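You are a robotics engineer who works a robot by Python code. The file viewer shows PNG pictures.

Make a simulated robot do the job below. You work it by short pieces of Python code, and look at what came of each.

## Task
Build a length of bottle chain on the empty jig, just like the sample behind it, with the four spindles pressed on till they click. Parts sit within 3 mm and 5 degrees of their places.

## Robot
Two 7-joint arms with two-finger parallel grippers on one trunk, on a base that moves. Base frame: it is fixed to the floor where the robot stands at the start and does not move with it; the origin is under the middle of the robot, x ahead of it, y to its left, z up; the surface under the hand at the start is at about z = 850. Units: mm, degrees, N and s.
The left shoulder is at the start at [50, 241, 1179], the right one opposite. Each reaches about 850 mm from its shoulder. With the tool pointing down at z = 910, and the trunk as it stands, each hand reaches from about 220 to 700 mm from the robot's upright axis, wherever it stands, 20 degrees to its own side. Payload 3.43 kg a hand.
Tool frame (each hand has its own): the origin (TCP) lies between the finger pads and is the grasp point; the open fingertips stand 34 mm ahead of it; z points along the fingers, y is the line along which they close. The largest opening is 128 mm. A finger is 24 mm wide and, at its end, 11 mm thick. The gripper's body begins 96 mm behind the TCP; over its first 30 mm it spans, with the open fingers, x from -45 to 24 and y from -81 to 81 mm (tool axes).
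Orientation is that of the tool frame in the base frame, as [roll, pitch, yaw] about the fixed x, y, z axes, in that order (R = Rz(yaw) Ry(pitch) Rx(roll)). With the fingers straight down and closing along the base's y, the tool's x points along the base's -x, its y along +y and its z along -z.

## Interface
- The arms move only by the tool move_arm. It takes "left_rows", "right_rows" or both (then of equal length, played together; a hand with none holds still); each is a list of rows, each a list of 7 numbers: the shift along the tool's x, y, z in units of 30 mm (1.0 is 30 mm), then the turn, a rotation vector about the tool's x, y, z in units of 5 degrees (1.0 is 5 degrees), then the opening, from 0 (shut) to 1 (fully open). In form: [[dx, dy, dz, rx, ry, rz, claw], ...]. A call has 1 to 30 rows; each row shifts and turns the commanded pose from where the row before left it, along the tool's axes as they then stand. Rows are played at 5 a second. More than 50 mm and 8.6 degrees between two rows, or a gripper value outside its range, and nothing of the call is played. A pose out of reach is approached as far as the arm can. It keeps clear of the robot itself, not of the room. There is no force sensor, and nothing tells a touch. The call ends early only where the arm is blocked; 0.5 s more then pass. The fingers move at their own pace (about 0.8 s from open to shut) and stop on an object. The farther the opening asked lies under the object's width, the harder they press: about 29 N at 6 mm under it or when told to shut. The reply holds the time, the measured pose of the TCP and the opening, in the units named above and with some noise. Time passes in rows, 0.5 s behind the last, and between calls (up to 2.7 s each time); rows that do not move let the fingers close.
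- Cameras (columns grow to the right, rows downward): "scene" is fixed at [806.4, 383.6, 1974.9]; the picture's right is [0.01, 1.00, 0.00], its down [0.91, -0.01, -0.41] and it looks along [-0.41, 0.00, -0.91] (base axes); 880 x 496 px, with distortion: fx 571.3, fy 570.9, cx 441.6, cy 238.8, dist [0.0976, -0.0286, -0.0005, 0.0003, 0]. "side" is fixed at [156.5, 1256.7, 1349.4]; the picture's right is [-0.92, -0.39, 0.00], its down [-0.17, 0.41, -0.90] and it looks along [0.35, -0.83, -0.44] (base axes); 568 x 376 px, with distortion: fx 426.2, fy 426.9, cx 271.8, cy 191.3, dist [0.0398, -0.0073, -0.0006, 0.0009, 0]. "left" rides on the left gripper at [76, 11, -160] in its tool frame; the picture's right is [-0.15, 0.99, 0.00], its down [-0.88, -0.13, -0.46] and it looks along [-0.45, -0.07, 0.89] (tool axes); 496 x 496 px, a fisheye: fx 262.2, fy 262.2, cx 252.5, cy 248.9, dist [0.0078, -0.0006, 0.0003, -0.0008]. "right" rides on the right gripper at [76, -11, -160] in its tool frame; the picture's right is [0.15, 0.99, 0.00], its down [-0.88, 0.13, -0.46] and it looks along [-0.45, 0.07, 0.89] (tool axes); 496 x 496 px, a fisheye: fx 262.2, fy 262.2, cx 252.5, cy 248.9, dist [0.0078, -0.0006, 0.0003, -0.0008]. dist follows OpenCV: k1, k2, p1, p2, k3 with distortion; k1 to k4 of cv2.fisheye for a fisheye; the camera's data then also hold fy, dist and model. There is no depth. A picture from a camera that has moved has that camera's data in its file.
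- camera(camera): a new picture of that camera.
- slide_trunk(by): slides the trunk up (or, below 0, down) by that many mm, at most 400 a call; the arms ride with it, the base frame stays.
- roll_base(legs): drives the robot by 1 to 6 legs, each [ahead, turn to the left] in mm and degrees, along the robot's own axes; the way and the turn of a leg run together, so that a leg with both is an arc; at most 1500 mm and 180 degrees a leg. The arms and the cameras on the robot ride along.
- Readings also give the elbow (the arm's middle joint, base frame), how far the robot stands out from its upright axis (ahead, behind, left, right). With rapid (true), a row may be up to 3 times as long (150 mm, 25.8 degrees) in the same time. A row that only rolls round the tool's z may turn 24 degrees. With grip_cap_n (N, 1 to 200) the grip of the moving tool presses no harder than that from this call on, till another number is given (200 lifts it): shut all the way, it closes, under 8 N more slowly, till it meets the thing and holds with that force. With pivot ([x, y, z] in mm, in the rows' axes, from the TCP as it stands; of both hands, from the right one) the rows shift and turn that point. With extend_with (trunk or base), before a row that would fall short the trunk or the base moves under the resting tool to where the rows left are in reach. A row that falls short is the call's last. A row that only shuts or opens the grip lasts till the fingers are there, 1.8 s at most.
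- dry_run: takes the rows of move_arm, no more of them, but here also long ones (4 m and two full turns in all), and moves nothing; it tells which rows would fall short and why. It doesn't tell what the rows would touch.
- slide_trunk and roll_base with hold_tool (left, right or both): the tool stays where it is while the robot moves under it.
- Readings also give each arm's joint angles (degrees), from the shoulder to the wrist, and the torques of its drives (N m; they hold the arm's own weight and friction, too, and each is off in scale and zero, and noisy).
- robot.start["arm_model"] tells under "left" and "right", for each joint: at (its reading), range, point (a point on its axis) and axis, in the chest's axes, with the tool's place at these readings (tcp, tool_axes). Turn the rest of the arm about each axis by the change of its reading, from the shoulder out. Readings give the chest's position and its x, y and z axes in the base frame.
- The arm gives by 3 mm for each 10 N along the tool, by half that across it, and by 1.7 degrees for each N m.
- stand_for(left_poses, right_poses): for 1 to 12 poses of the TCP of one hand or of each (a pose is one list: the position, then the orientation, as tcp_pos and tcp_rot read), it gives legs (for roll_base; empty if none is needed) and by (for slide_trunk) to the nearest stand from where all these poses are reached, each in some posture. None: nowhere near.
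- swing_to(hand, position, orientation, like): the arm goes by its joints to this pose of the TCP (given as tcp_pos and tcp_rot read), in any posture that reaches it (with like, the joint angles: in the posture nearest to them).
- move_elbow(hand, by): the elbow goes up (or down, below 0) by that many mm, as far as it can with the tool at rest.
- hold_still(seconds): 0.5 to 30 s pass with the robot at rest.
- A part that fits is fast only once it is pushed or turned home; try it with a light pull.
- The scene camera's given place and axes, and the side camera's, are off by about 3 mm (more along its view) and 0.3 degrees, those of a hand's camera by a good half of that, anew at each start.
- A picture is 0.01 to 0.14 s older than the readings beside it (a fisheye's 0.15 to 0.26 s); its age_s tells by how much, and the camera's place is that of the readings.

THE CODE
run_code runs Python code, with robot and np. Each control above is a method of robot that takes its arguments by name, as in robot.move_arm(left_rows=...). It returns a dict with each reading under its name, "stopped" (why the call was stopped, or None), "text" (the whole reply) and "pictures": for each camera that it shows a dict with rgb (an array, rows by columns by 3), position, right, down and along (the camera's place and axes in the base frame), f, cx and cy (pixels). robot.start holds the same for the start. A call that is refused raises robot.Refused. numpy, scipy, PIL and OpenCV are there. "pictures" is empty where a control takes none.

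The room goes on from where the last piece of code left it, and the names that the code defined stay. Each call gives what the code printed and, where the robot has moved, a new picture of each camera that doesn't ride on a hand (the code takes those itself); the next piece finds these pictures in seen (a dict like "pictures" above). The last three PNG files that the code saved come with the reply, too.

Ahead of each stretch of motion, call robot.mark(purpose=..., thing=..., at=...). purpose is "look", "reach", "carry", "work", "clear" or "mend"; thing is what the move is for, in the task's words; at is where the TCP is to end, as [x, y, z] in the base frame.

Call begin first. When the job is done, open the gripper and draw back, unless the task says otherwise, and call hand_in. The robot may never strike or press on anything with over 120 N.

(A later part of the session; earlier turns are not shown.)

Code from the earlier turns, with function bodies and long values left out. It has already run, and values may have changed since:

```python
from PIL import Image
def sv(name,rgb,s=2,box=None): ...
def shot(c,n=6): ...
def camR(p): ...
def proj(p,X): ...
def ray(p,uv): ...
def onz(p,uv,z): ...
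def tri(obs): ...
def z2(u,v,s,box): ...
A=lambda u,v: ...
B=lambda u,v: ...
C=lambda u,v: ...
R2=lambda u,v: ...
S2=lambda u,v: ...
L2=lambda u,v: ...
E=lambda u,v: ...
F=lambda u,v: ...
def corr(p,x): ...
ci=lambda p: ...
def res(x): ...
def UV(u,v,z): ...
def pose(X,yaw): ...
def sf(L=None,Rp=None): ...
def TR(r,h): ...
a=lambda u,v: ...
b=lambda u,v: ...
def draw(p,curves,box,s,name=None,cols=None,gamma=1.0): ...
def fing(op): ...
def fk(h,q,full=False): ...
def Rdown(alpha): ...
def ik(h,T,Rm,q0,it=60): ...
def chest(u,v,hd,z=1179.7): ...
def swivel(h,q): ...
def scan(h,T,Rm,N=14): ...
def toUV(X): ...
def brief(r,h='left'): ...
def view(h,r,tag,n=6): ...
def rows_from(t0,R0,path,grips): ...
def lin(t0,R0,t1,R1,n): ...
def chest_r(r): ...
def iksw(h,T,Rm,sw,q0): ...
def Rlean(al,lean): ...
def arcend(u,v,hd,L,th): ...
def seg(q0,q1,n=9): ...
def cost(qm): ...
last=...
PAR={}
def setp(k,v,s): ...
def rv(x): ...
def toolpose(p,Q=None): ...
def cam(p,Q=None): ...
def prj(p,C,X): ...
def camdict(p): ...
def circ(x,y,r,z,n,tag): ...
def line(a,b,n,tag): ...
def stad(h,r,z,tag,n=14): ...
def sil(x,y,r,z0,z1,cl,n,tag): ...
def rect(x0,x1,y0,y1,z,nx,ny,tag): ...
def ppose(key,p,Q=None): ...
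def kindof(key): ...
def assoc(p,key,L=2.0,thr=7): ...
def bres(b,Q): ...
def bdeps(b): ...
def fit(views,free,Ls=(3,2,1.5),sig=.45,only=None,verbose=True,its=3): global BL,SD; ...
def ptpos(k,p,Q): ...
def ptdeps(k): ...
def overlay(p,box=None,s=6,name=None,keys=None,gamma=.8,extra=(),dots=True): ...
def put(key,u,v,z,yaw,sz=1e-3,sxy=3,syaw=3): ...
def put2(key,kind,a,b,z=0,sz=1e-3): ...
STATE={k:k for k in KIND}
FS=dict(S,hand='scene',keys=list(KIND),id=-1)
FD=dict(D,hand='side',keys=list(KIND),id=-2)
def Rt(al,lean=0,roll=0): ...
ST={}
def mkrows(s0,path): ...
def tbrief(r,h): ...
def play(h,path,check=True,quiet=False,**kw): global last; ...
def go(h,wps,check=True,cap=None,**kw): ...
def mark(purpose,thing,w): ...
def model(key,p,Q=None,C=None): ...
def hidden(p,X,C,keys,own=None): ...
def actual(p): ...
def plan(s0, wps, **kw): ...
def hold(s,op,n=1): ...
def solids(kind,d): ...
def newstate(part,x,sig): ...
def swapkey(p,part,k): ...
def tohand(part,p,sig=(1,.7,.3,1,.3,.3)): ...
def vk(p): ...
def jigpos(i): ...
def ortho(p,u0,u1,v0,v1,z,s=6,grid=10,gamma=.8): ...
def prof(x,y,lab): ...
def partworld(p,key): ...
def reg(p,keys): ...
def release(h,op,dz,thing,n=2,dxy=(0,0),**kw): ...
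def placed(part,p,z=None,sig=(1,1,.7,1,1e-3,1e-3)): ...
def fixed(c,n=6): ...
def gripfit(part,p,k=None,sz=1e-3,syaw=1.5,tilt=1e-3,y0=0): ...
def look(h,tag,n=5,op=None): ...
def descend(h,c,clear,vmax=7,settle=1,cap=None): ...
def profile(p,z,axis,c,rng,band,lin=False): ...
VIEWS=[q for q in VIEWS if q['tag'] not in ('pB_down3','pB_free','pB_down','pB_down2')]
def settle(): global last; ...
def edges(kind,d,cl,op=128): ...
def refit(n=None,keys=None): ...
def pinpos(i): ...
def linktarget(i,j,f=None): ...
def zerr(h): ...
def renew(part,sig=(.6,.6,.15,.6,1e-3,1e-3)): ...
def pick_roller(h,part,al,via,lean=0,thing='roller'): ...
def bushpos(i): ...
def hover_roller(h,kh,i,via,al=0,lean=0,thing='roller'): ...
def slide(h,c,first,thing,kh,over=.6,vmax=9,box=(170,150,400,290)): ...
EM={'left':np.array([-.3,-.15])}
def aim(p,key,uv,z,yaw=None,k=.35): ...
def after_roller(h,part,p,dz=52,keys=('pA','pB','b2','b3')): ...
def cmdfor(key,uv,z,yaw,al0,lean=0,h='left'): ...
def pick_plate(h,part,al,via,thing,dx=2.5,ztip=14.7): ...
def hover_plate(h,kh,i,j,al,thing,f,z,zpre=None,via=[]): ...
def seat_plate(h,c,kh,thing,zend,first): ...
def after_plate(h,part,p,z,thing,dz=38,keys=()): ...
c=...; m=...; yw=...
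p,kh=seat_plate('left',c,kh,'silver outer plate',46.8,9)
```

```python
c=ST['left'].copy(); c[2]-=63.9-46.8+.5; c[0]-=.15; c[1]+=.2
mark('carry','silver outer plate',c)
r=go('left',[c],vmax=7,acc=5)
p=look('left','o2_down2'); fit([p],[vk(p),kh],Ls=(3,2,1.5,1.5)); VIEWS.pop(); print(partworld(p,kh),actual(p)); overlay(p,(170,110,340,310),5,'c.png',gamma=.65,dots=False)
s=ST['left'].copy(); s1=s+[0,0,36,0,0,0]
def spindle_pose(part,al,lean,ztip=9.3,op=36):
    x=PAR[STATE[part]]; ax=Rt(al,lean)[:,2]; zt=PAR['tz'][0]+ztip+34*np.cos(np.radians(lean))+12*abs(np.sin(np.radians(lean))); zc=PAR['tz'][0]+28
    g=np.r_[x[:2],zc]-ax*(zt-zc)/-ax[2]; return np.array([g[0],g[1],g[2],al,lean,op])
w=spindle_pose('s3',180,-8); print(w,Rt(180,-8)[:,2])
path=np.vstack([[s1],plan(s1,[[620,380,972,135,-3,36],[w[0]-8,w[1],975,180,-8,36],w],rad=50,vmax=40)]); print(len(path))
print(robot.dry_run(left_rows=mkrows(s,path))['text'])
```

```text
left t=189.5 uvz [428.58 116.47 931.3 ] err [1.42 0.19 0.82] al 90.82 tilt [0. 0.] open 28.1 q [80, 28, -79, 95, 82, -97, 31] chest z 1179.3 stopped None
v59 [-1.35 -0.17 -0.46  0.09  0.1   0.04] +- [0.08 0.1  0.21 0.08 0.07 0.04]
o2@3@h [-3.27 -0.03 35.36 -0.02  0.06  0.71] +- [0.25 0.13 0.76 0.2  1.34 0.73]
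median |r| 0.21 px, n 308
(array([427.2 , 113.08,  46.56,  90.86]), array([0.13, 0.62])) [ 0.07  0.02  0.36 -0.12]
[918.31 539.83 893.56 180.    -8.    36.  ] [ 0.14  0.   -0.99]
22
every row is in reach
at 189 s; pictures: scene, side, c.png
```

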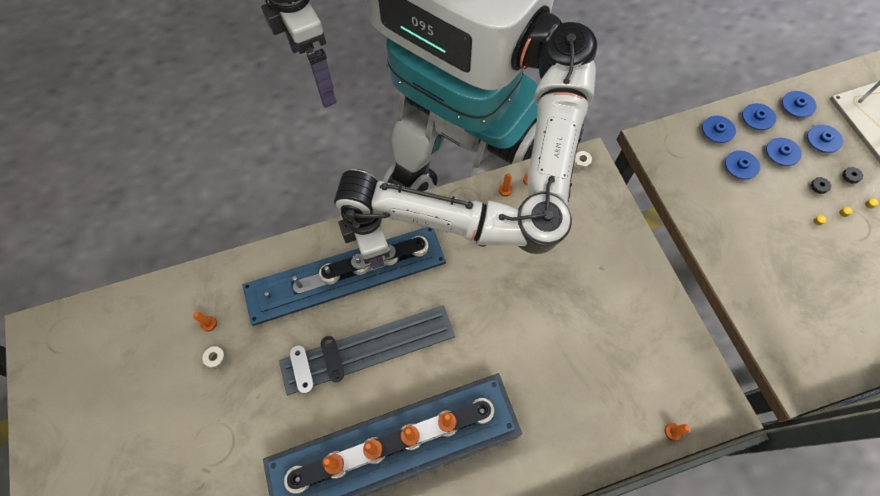

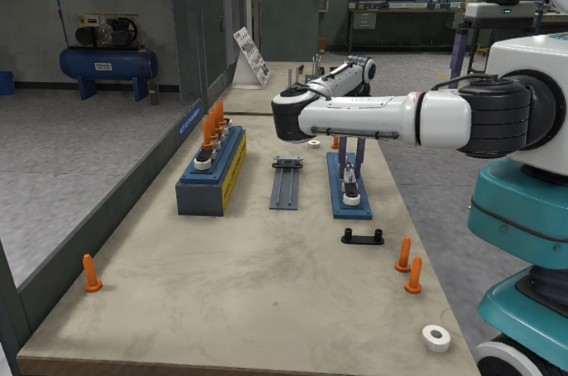

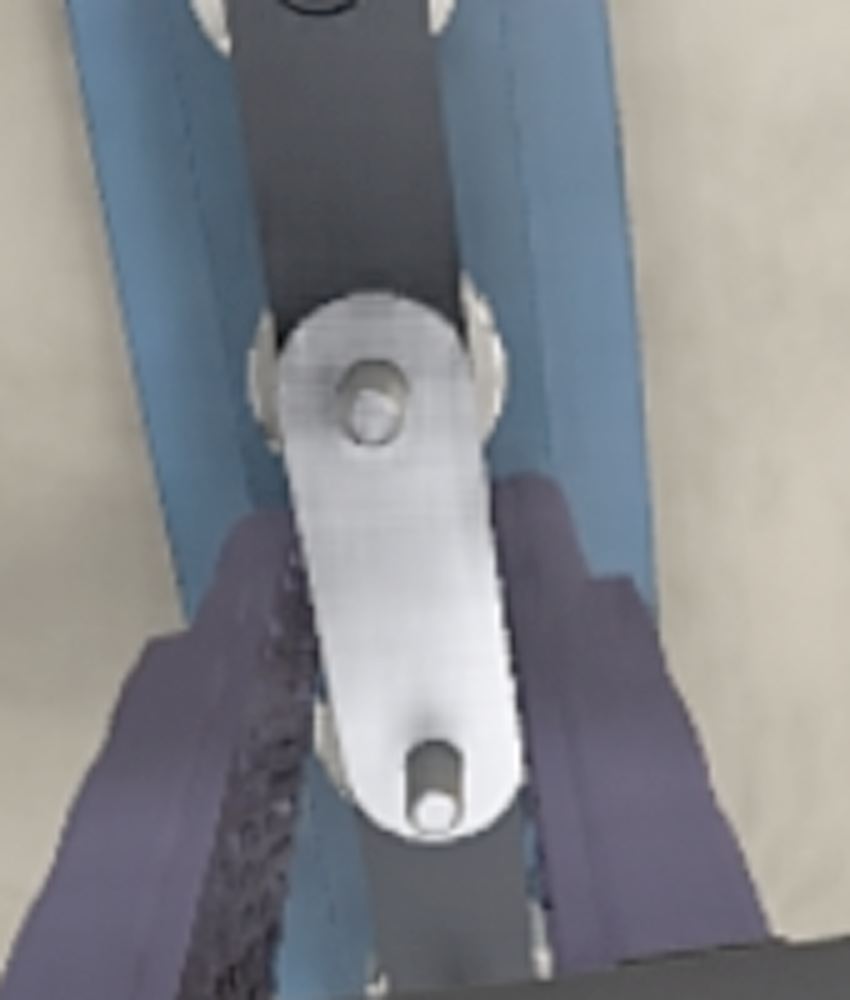

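```python
def L3(a,b,n=60): return np.linspace(a,b,n)
ex=[L3([u,-300,z],[u,690,z],80) for u,z in ((962,849),(965,900),(965,950))]+[L3([965,700,850],[965,700,1400],40)]
overlay(FD,(0,0,280,376),4,'a.png',keys=['s3'],extra=ex)
q=[v for v in VIEWS if v['tag']=='B' and v['hand']=='left'][0]; overlay(q,(330,20,496,300),5,'b.png',keys=['s3'],extra=ex)
```

```text
at 189 s; pictures: a.png, b.png
```

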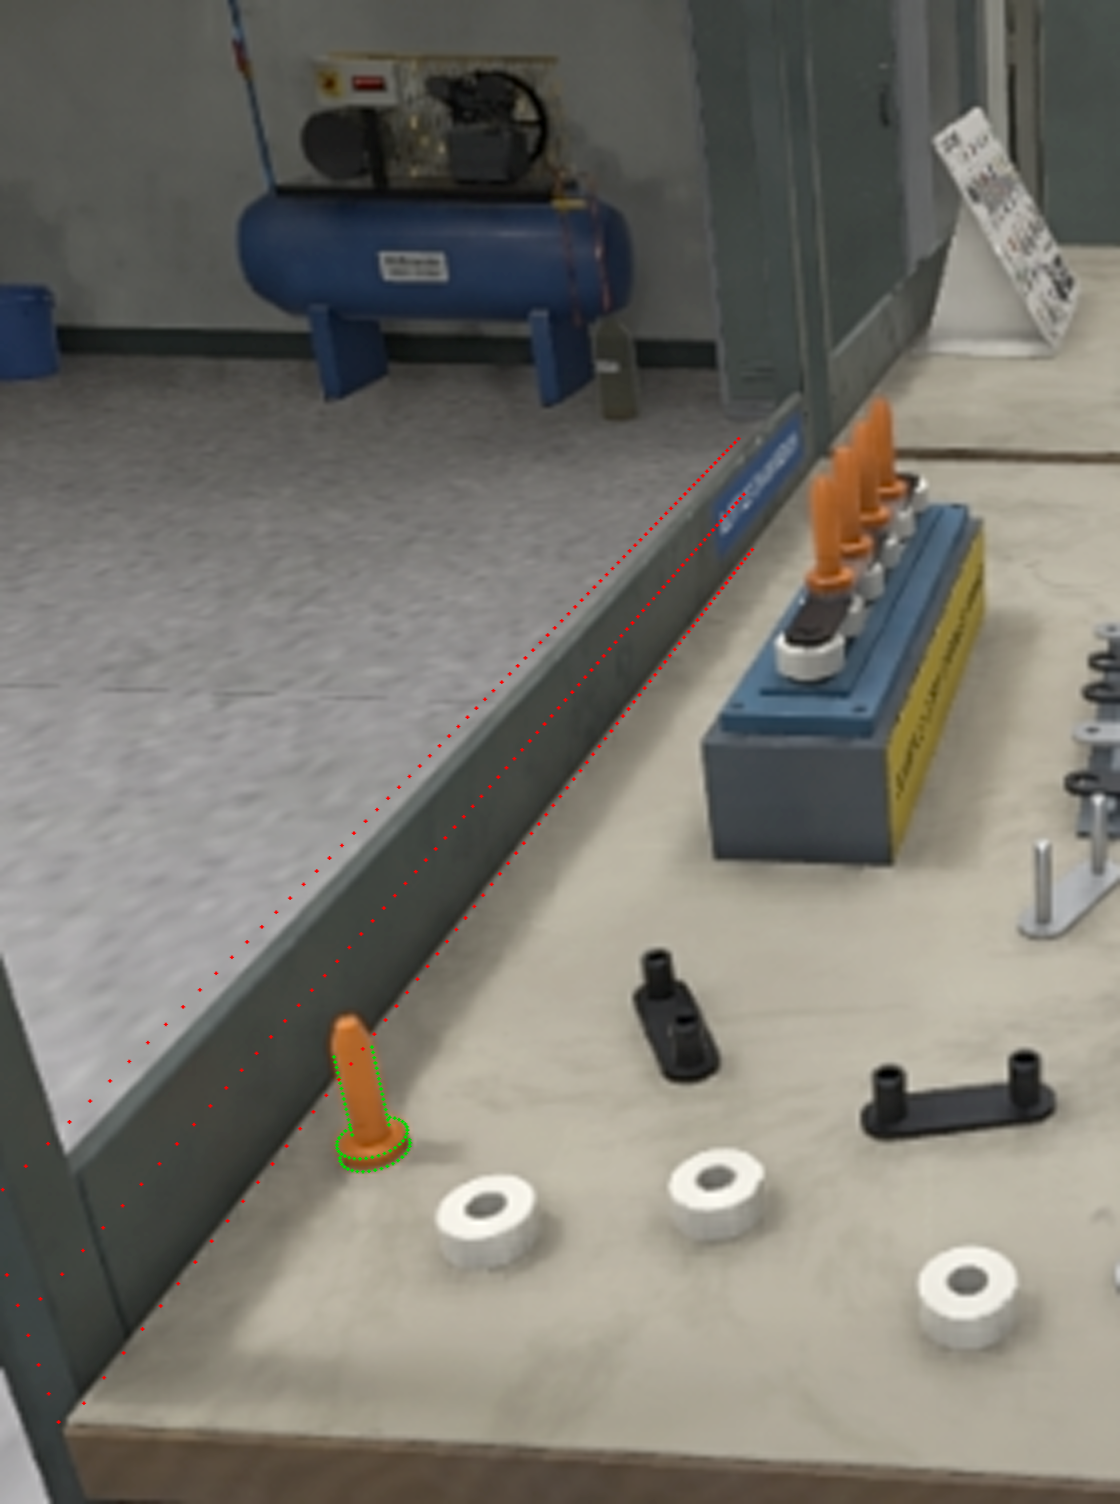

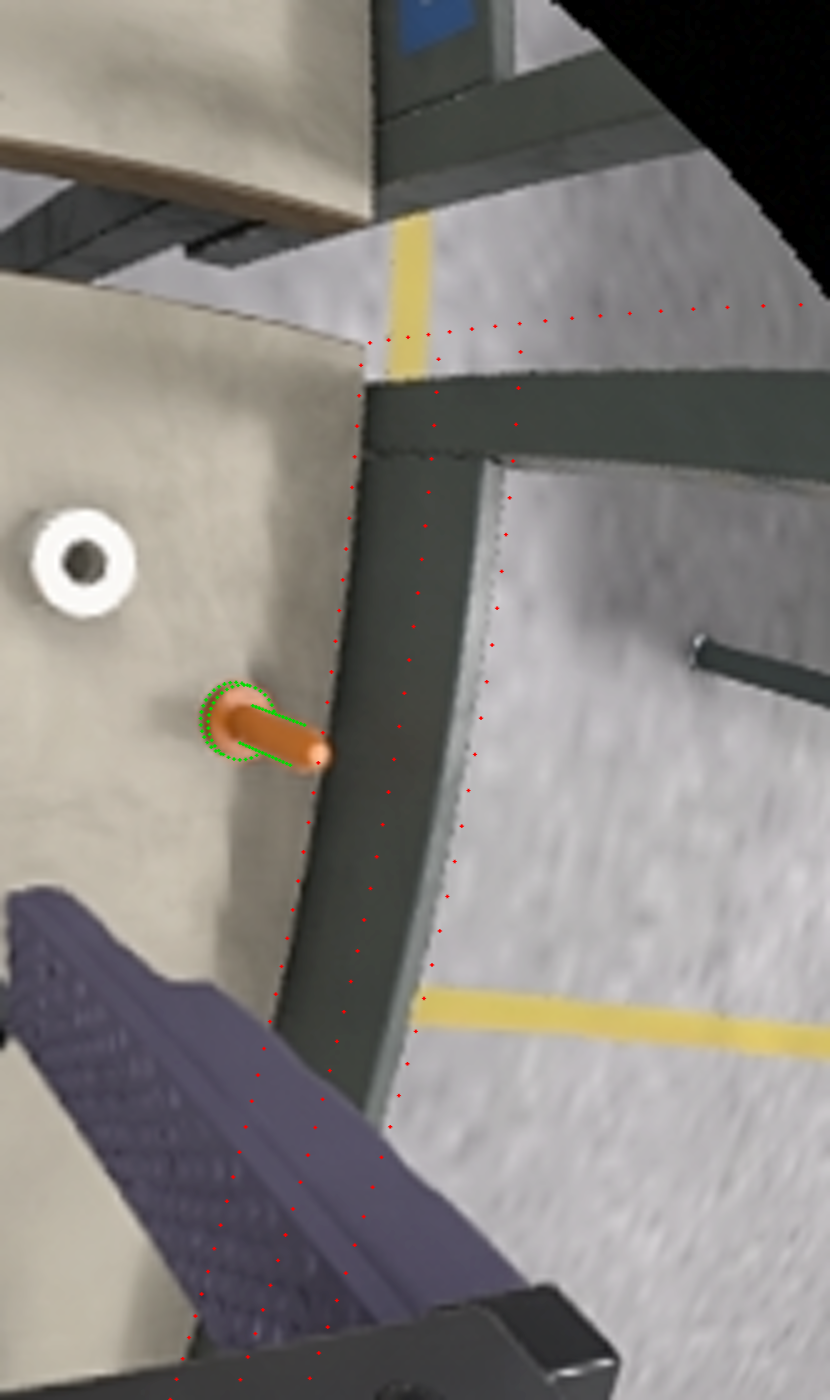

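```python
p=after_plate('left','o2',p,46.7,'silver outer plate',dz=34,keys=('pB',))
w=spindle_pose('s3',180,-8,ztip=10.3); mark('reach','far spindle',w)
path=plan(ST['left'],[[620,380,972,135,-3,36],[w[0]-3,w[1],978,180,-8,36],w],rad=30,vmax=38,acc=13); print(len(path))
r=play('left',np.vstack([path,hold(w,36),hold(w,0)]))
p=look('left','s3_grip'); sv('c.png',p['rgb'],2); k=gripfit('s3',p,syaw=1e-3,sz=.2,tilt=.5)
overlay(p,(190,170,320,310),8,'b.png',gamma=.8)
```

```text
left t=191.4 uvz [428.04 116.75 965.7 ] err [0.88 0.48 1.22] al 90.82 tilt [0. 0.] open 42.2 q [83, 27, -77, 95, 85, -100, 32] chest z 1179.3 stopped None
v60 [-0.7  -0.43 -2.65 -0.01  0.06  0.01] +- [0.12 0.14 0.24 0.08 0.08 0.04]
o2@4 [427.38 112.98  46.77  91.    -0.06   0.02] +- [0.11 0.2  0.43 0.19 0.47 0.68]
pB@15 [427.13 112.85  14.16  90.68   0.     0.  ] +- [0.12 0.19 0.1  0.17 0.   0.  ]
median |r| 0.22 px, n 427
23
left t=197.0 uvz [920.19 538.02 894.7 ] err [ 2.02 -1.82  0.14] al 179.72 tilt [7.88 0.26] open 15.2 q [71, 70, -68, 35, 80, -80, 18] chest z 1178.8 stopped None
Traceback (most recent call last):
  File "code63", line 6, in <module>
    p=look('left','s3_grip'); sv('c.png',p['rgb'],2); k=gripfit('s3',p,syaw=1e-3,sz=.2,tilt=.5)
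                                                        ~~~~~~~^^^^^^^^^^^^^^^^^^^^^^^^^^^^^^^^
  File "code33", line 4, in gripfit
    k0=STATE[part]; p['skip']=[k0]; fit([p],[vk(p)],Ls=(3,2,1.5),verbose=False); p['skip']=[]
                                    ~~~^^^^^^^^^^^^^^^^^^^^^^^^^^^^^^^^^^^^^^^^
ValueError: need at least one array to concatenate
at 197 s; pictures: scene, side, a.png, c.png
```

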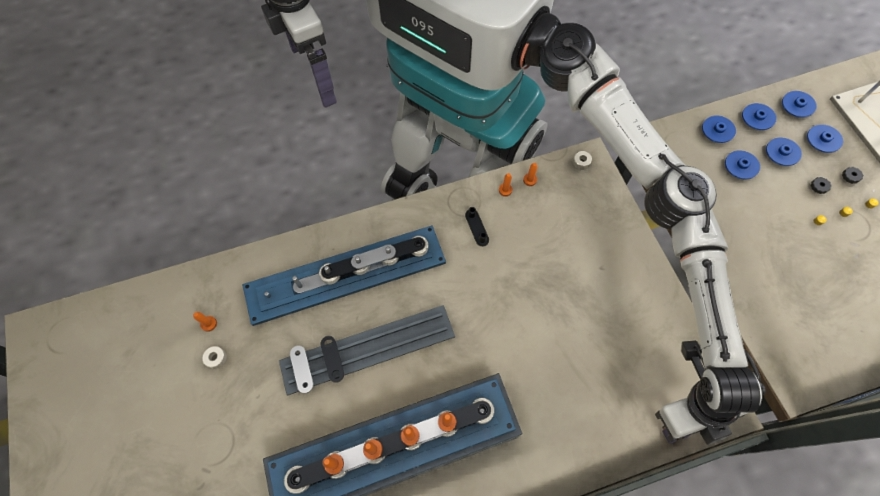

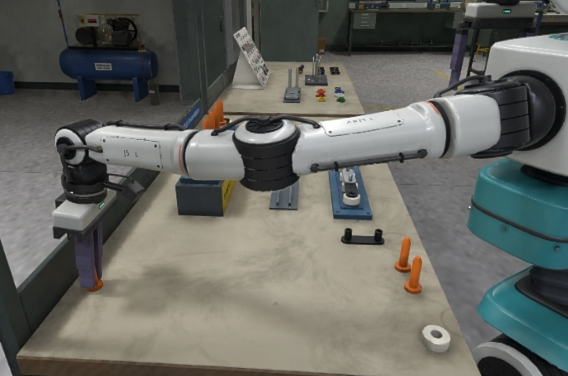

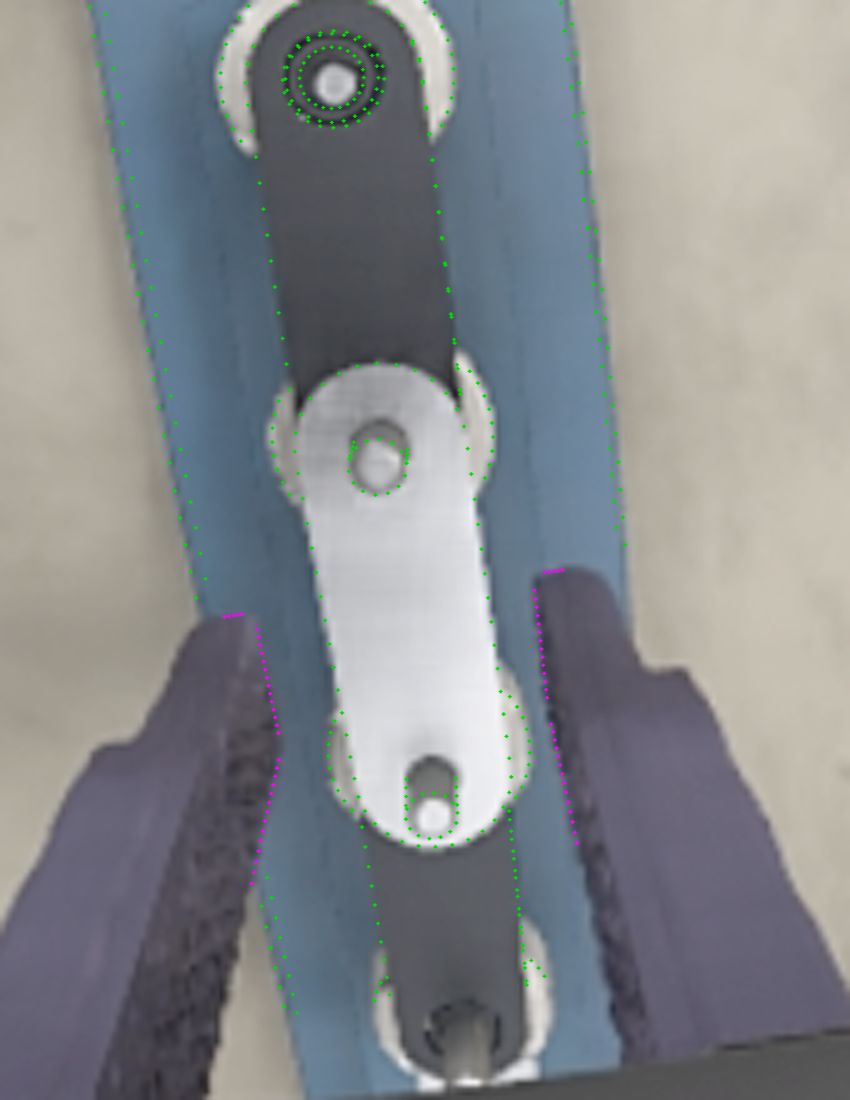

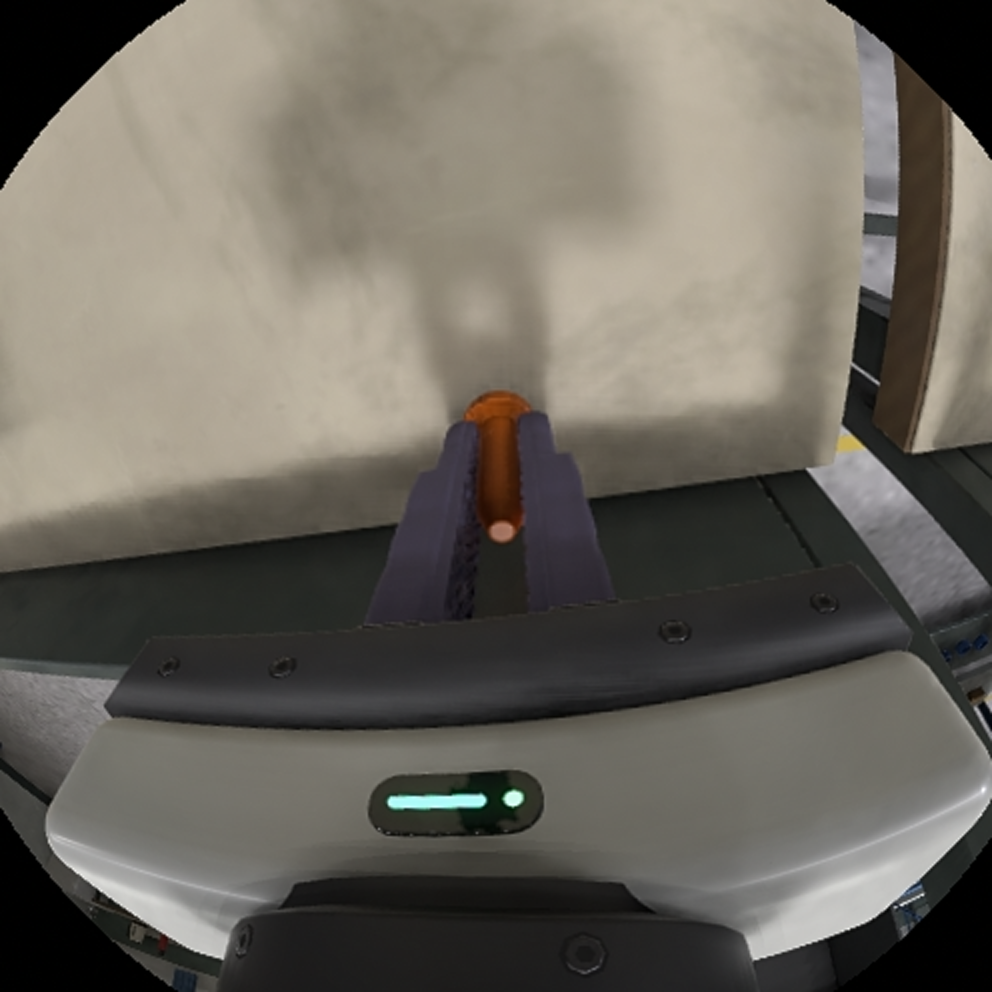

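```python
_edges3=edges
def edges(kind,d,cl,op=128):
    if kind=='spindle':
        R,t,r,h,rt=d; return [circ(0,0,R,t,48,'far'),circ(0,0,R,0,48,'near'),sil(0,0,r,t+3,h-14,cl,16,'any'),circ(0,0,rt,h,20,'any'),circ(0,0,r,t,20,'near')]
    return _edges3(kind,d,cl,op)
_solids1=solids
def solids(kind,d):
    if kind=='spindle': return [(0,0,d[0],0,d[1]),(0,0,d[2],0,d[3]-10),(0,0,d[4],0,d[3])]
    return _solids1(kind,d)
setp('d_spindle',[14.85,7.1,7.75,69,4],[1,1,1,2,1])
p['skip']=[]; k=newstate('s3',PAR['s3'],[1.5,1.5,1e-3,1e-3,.3,.3]); swapkey(p,'s3',k)
t,Rm=toolpose(p); o,_=ppose(k,p); PAR[k][:2]-=((o-t)@Rm[:,1])*Rm[:2,1]
fit([p],[vk(p),k],Ls=(3,2,1.5),its=4)
sk=['s1','s2','s3','sR',k]
fit(VIEWS+[FS,FD],['d_spindle',vk(p)]+sk,Ls=(2,1.5,1.5),only=sk)
im=overlay(p,(215,180,290,290),10,gamma=.8); im2=overlay(p,(215,180,290,290),10,gamma=.8,dots=False); Image.fromarray(np.hstack([im,im2])).save('b.png')
q=[v for v in VIEWS if v['tag']=='pA_down3'][0]; overlay(q,None,10,'a.png',keys=['sR'])
```

```text
v61 [-0.14  0.24 -0.38 -0.   -0.04  0.  ] +- [0.56 0.56 0.5  0.1  0.1  0.1 ]
s3@1 [921.54 538.36   0.     0.     0.08   0.4 ] +- [0.6  0.58 0.   0.   0.19 0.21]
median |r| 0.20 px, n 43
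d_spindle [14.77  7.42  7.74 69.54  3.91] +- [0.02 0.05 0.02 0.07 0.04]
v61 [-0.13  0.23 -0.23  0.01 -0.03  0.  ] +- [0.56 0.56 0.5  0.1  0.1  0.1 ]
s1 [348.17 437.98   0.     0.     0.     0.  ] +- [0.03 0.04 0.   0.   0.   0.  ]
s2 [342.22 499.91   0.     0.     0.     0.  ] +- [0.04 0.05 0.   0.   0.   0.  ]
s3 [920.67 539.83   0.     0.     0.     0.  ] +- [0.04 0.04 0.   0.   0.   0.  ]
sR [ 438.89 -235.      0.      0.      0.      0.  ] +- [0.03 0.05 0.   0.   0.   0.  ]
s3@1 [921.49 538.39   0.     0.    -0.02   0.33] +- [0.6  0.58 0.   0.   0.18 0.2 ]
median |r| 0.10 px, n 4652
at 197 s; pictures: b.png, a.png
```

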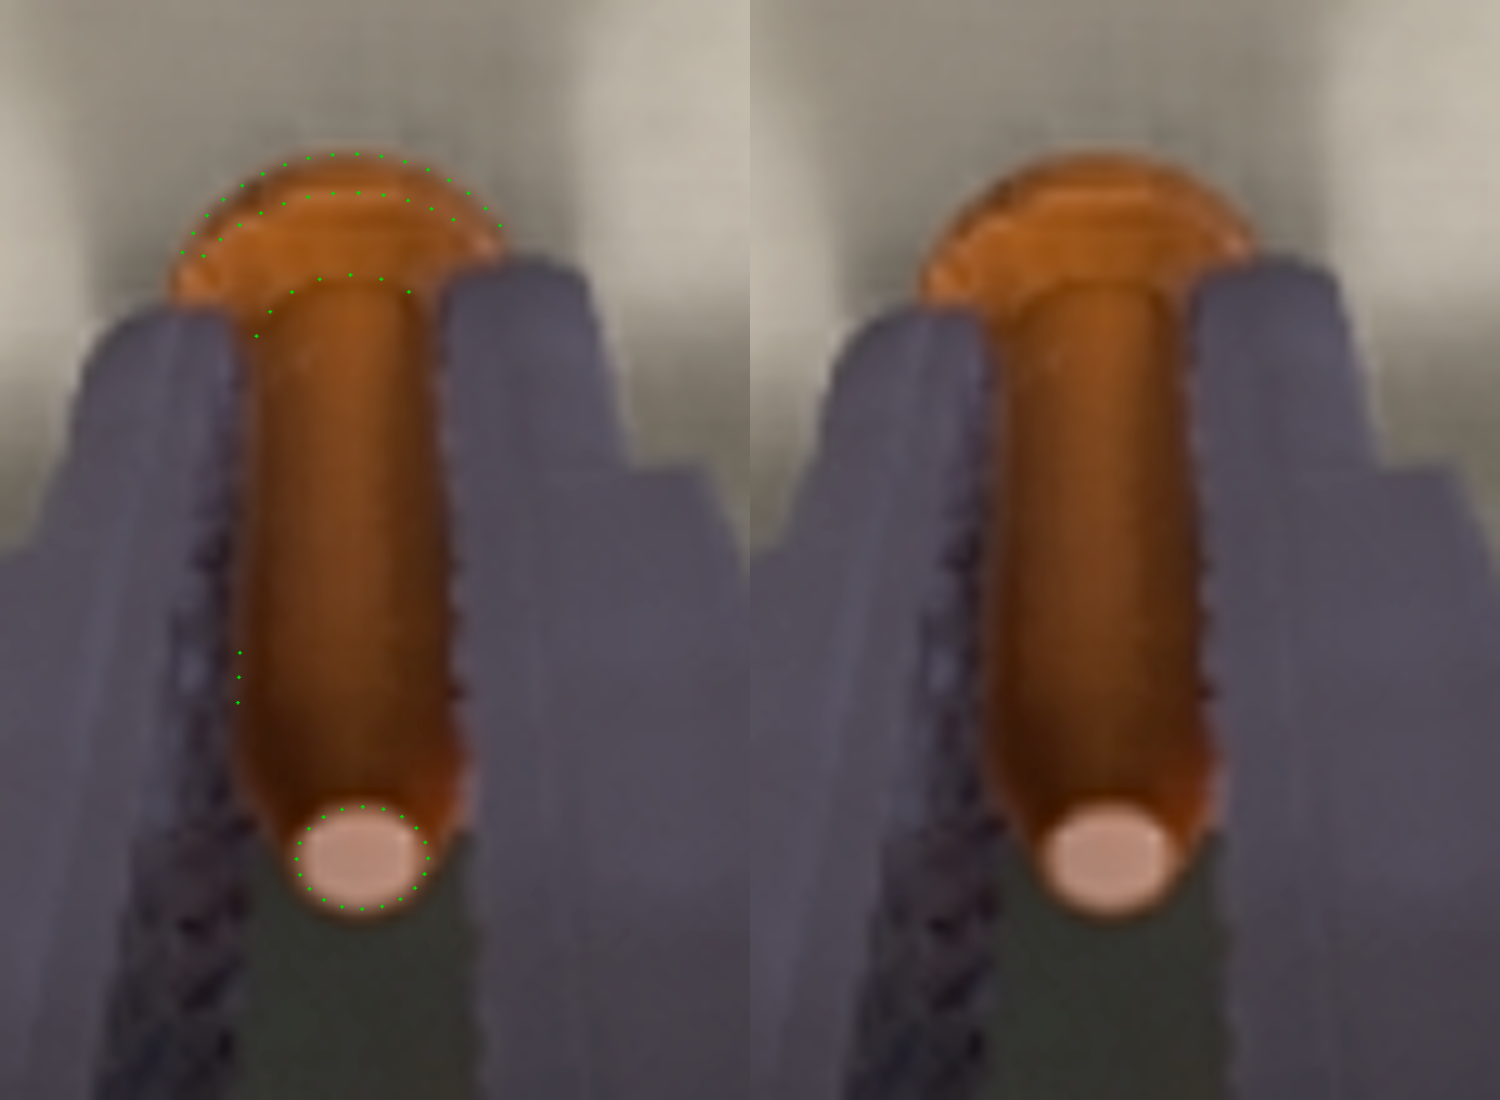

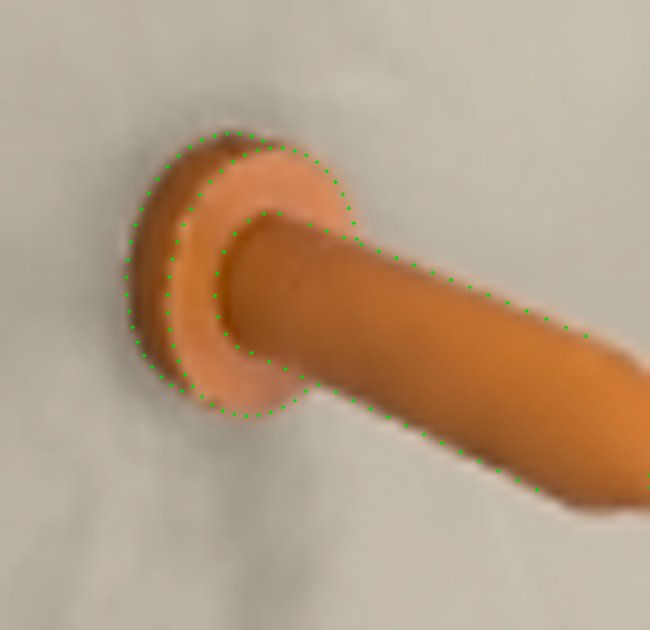

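```python
kh=tohand('s3',p,sig=(1,.5,.4,1e-3,.3,.5))
EM['left']=np.array([0.,-.35])
def hover_spindle(h,kh,i,al,lean,via,thing,zup=945):
    w=cmdfor(kh,pinpos(i),73,None,al,lean,h=h); s=ST[h]; mark('carry',thing,w); up=s.copy(); up[2]=zup
    path=plan(s,[up]+via+[w+[0,0,16,0,0,0],w],rad=40,vmax=36,wmax=6.5,acc=12); print('rows',len(path)); r=play(h,path); settle()
    p=look(h,kh+'_hover'); fit([p],[vk(p),kh],Ls=(3,2,1.5,1.5)); print(actual(p))
    overlay(p,(150,150,380,300),7,'c.png',gamma=.75); return p
p=hover_spindle('left',kh,5,180,-8,[[620,370,985,180,-8,0]],'spindle')
c=aim(p,kh,pinpos(5),51.6,k=.8)
```

```text
in hand s3@2@h [   4.96   -0.03   45.3  -179.79    0.25   -8.37]
rows 23
left t=201.9 uvz [425.29 145.13 966.7 ] err [-0.07  0.16 -0.77] al 179.92 tilt [ 7.97 -0.11] open 15.2 q [90, 29, -86, 104, 85, -99, 129] chest z 1174.7 stopped None
v62 [-0.79 -0.74  0.25  0.01 -0.01 -0.01] +- [0.08 0.08 0.07 0.02 0.05 0.01]
s3@2@h [   4.9    -0.18   45.28 -179.79    0.19   -8.49] +- [0.15 0.15 0.38 0.   0.15 0.18]
median |r| 0.20 px, n 1015
[-1.01 -0.74 -0.32 -0.11]
part [425.75 144.03  72.71   0.08] tilt [0.55 0.21] target [426.75 144.59] None shift [  1.     0.57 -21.11   0.  ]
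blended shift [0.8  0.49]
at 202 s; pictures: scene, side, c.png
```

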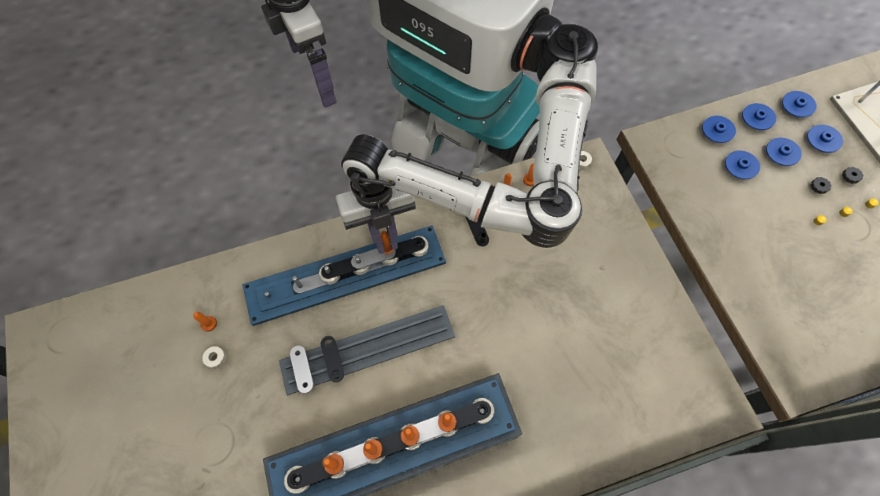

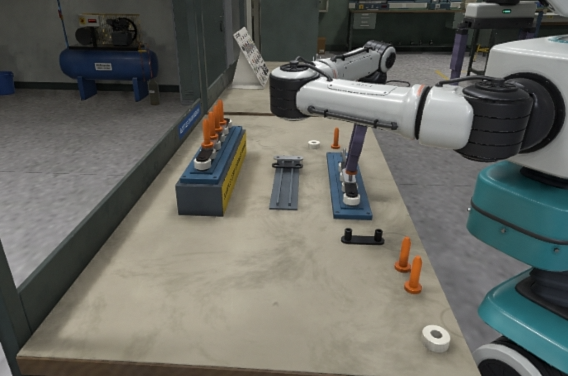

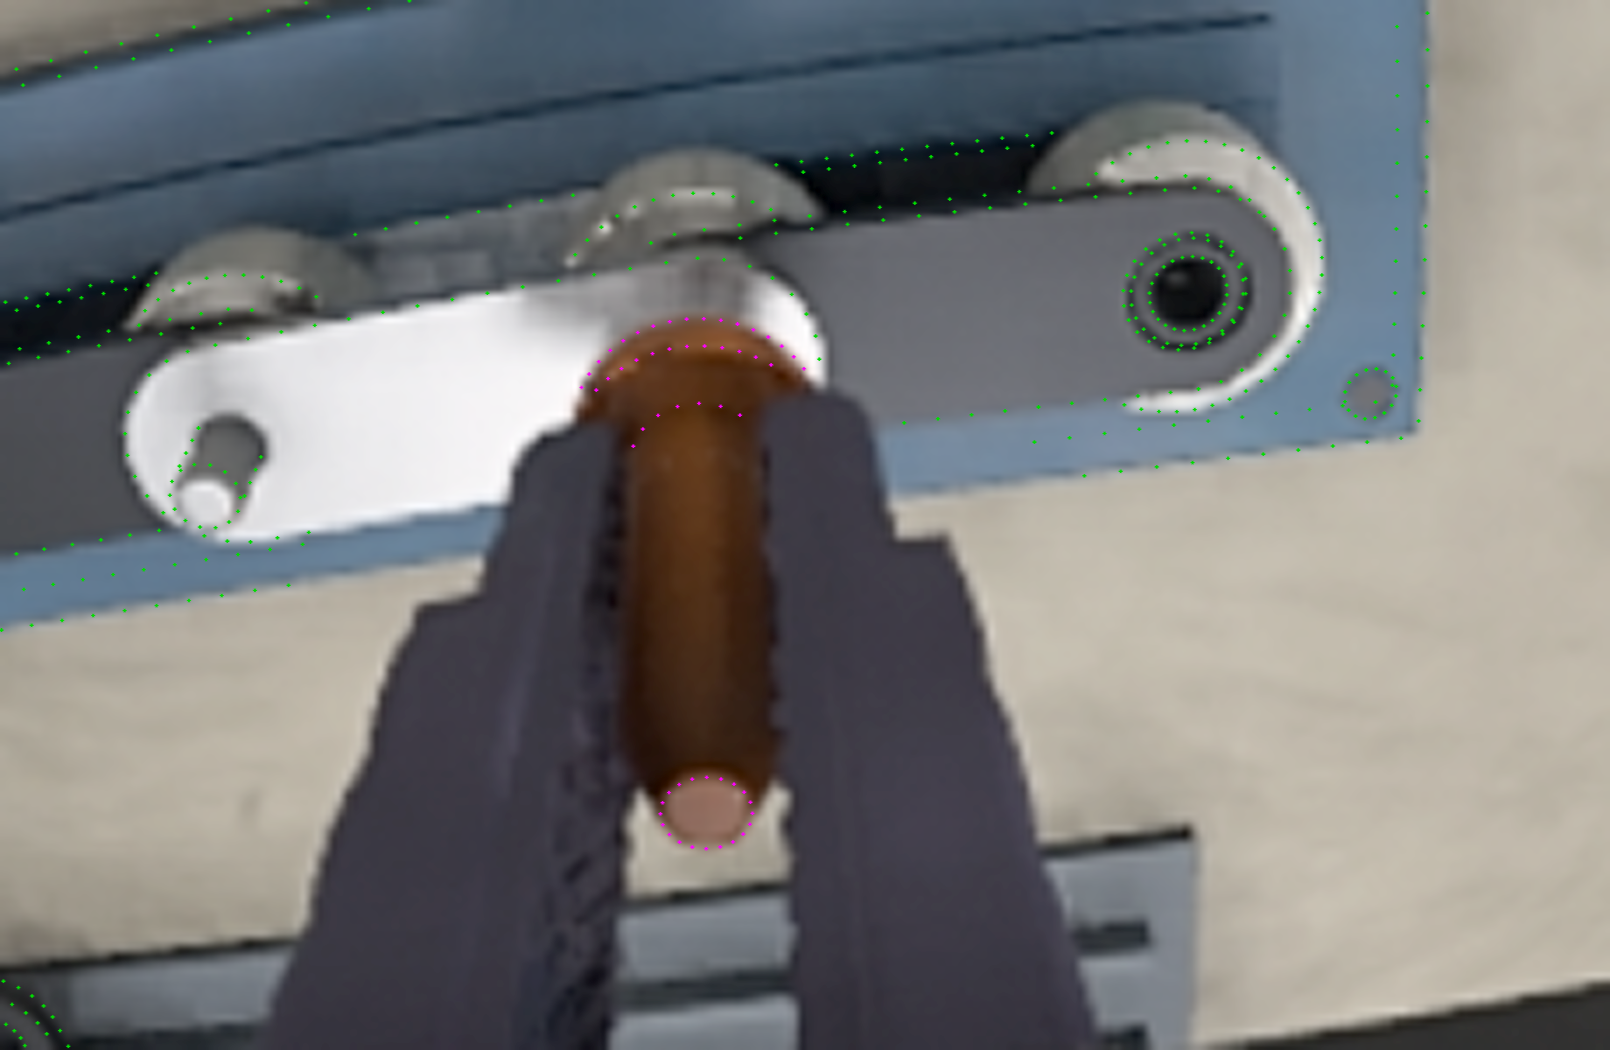

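```python
import inspect
names=['Rt','plan','play','go','hold','mark','settle','release','look','aim','cmdfor','descend','zerr','slide','hover_spindle','spindle_pose','gripfit','tohand','placed','renew','newstate','swapkey','actual','partworld','pinpos','bushpos','jigpos','linktarget','pick_roller','hover_roller','after_roller','pick_plate','hover_plate','seat_plate','after_plate','overlay','fixed','shot','sv','brief','tbrief','fit','refit','vk']
print(STATE); print(EM); print(partworld(p,kh), pinpos(5)); print([k for k in PAR if '@' not in k and not k.startswith('v')])
overlay(p,(120,100,400,330),5,'c.png',gamma=.75)
sv('d.png',p['rgb'],2)
print(last['text'] if 'text' in last else last.keys())
```

```text
{'pA': 'pA@8', 'pB': 'pB@15', 'b1': 'b1', 'b2': 'b2@9', 'b3': 'b3@7', 'i1': 'i1', 'i2': 'i2@4', 'i3': 'i3@4', 'o1': 'o1', 'o2': 'o2@4', 'rR': 'rR', 'r1': 'r1', 'r2': 'r2@3', 'r3': 'r3@3', 'r4': 'r4@3', 'r5': 'r5@3', 'sR': 'sR', 's1': 's1', 's2': 's2', 's3': 's3@2@h', 'jig': 'jig'}
{'left': array([ 0.  , -0.35])}
(array([425.75, 144.03,  72.71,   0.08]), array([0.55, 0.21])) [426.75 144.59]
['m_left', 'm_right', 'c_scene', 'c_side', 'tz', 'd_pin', 'd_bush', 'd_roller', 'd_inner', 'd_outer', 'd_spindle', 'd_jig', 'pA', 'pB', 'b1', 'b2', 'b3', 'i1', 'i2', 'i3', 'o1', 'o2', 'rR', 'r1', 'r2', 'r3', 'r4', 'r5', 'sR', 's1', 's2', 's3', 'jig', 'd_fing']
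time_s: 202.4
left_tcp_pos: [356.3, 273.5, 966.9]
left_tcp_rot: [-179.9, 7.9, -161.5]
left_opening: 15.2
left_joint angles: [90.4, 29.2, -85.6, 104.3, 85.2, -99.3, 128.6]
left_joint torques: [14.04, 0.07, 5.85, -0.25, -0.1, -0.02, 0.09]
left_elbow: [413.7, 551.5, 1179.0]
right_tcp_pos: [99.4, 149.2, 1160.7]
right_tcp_rot: [-180.0, 0.3, 118.4]
right_opening: 128.1
right_joint angles: [123.3, 38.4, -81.6, 115.7, -53.2, 103.1, -70.4]
right_joint torques: [9.68, -0.79, 4.45, -3.12, 0.0, 0.16, -0.07]
right_elbow: [-106.1, -53.9, 1318.2]
trunk travel left (down, up): [-347.0, 54.0]
robot x, y, heading: [-75.2, 440.0, -35.5]
stands out: [504.0, 280.0, 432.0, 480.0]
chest position: [-74.7, 438.0, 1174.7]
chest axes: [[0.8119, -0.5837, 0.0], [0.5837, 0.8119, 0.0], [0.0, 0.0, 1.0]]
at 202 s; pictures: c.png, d.png
```

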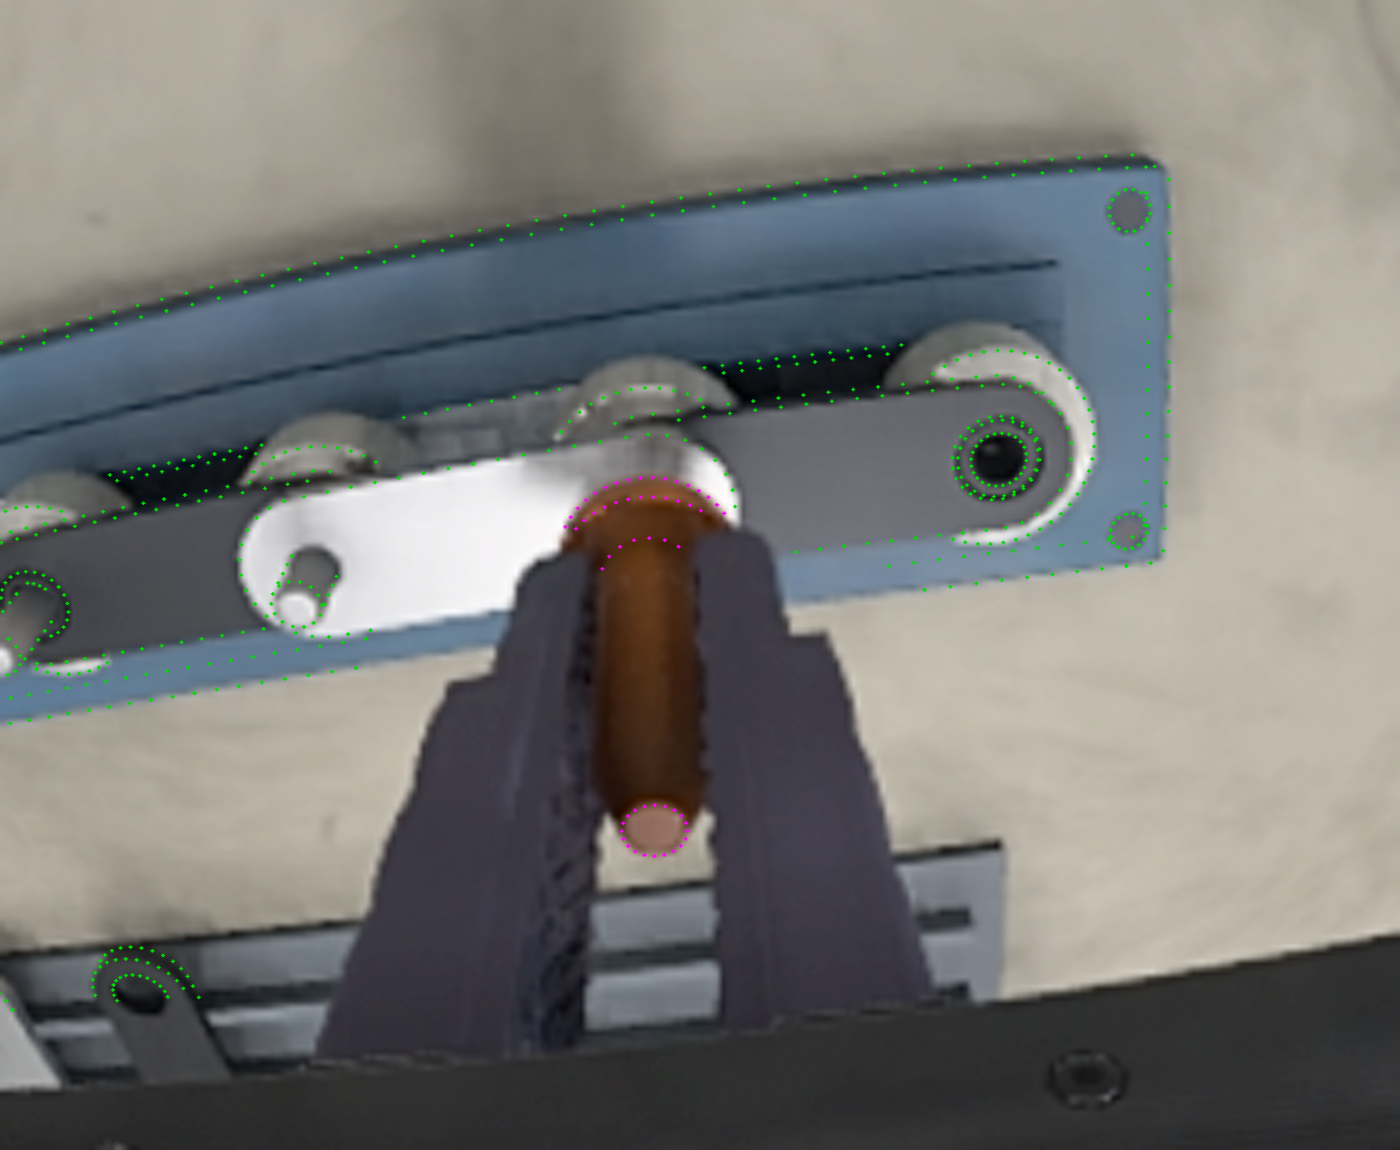

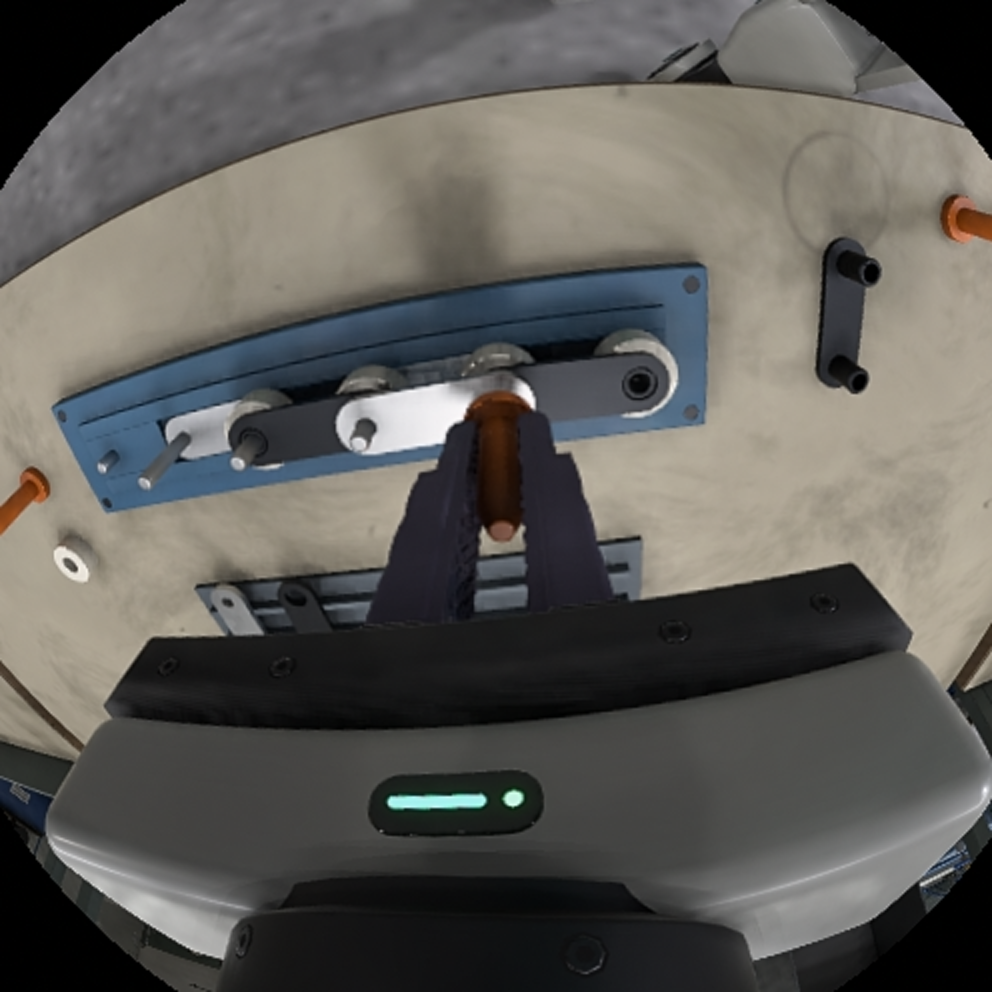

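```python
h='left'
p,ok=slide(h,c,11,'spindle',kh,over=0,vmax=6,box=(150,150,380,300))
print(zerr(h), last['left_joint torques'])
```

```text
left t=203.7 uvz [426.11 146.33 956.  ] err [-0.04  0.87 -0.47] al 179.82 tilt [ 7.78 -0.12] open 15.2 q [89, 30, -86, 105, 84, -98, 129] chest z 1174.7 stopped None
left t=204.7 uvz [426.81 145.57 948.5 ] err [0.65 0.1  2.13] al 179.82 tilt [ 7.87 -0.12] open 15.2 q [88, 30, -87, 104, 83, -98, 129] chest z 1174.8 stopped None
v63 [-0.92 -0.6  -0.28  0.06  0.02  0.08] +- [0.07 0.07 0.06 0.02 0.05 0.01]
s3@2@h [   4.97   -0.09   45.28 -179.79    0.14   -8.57] +- [0.21 0.18 0.38 0.   0.16 0.22]
median |r| 0.20 px, n 935
OK (array([427.22, 144.87,  53.77,   0.07]), array([0.63, 0.14])) [-0.27 -0.5   1.86 -0.12]
2.1345531065023806 [12.12, 0.37, 4.6, -0.16, -0.23, 0.23, 0.1]
at 205 s; pictures: scene, side, c.png
```

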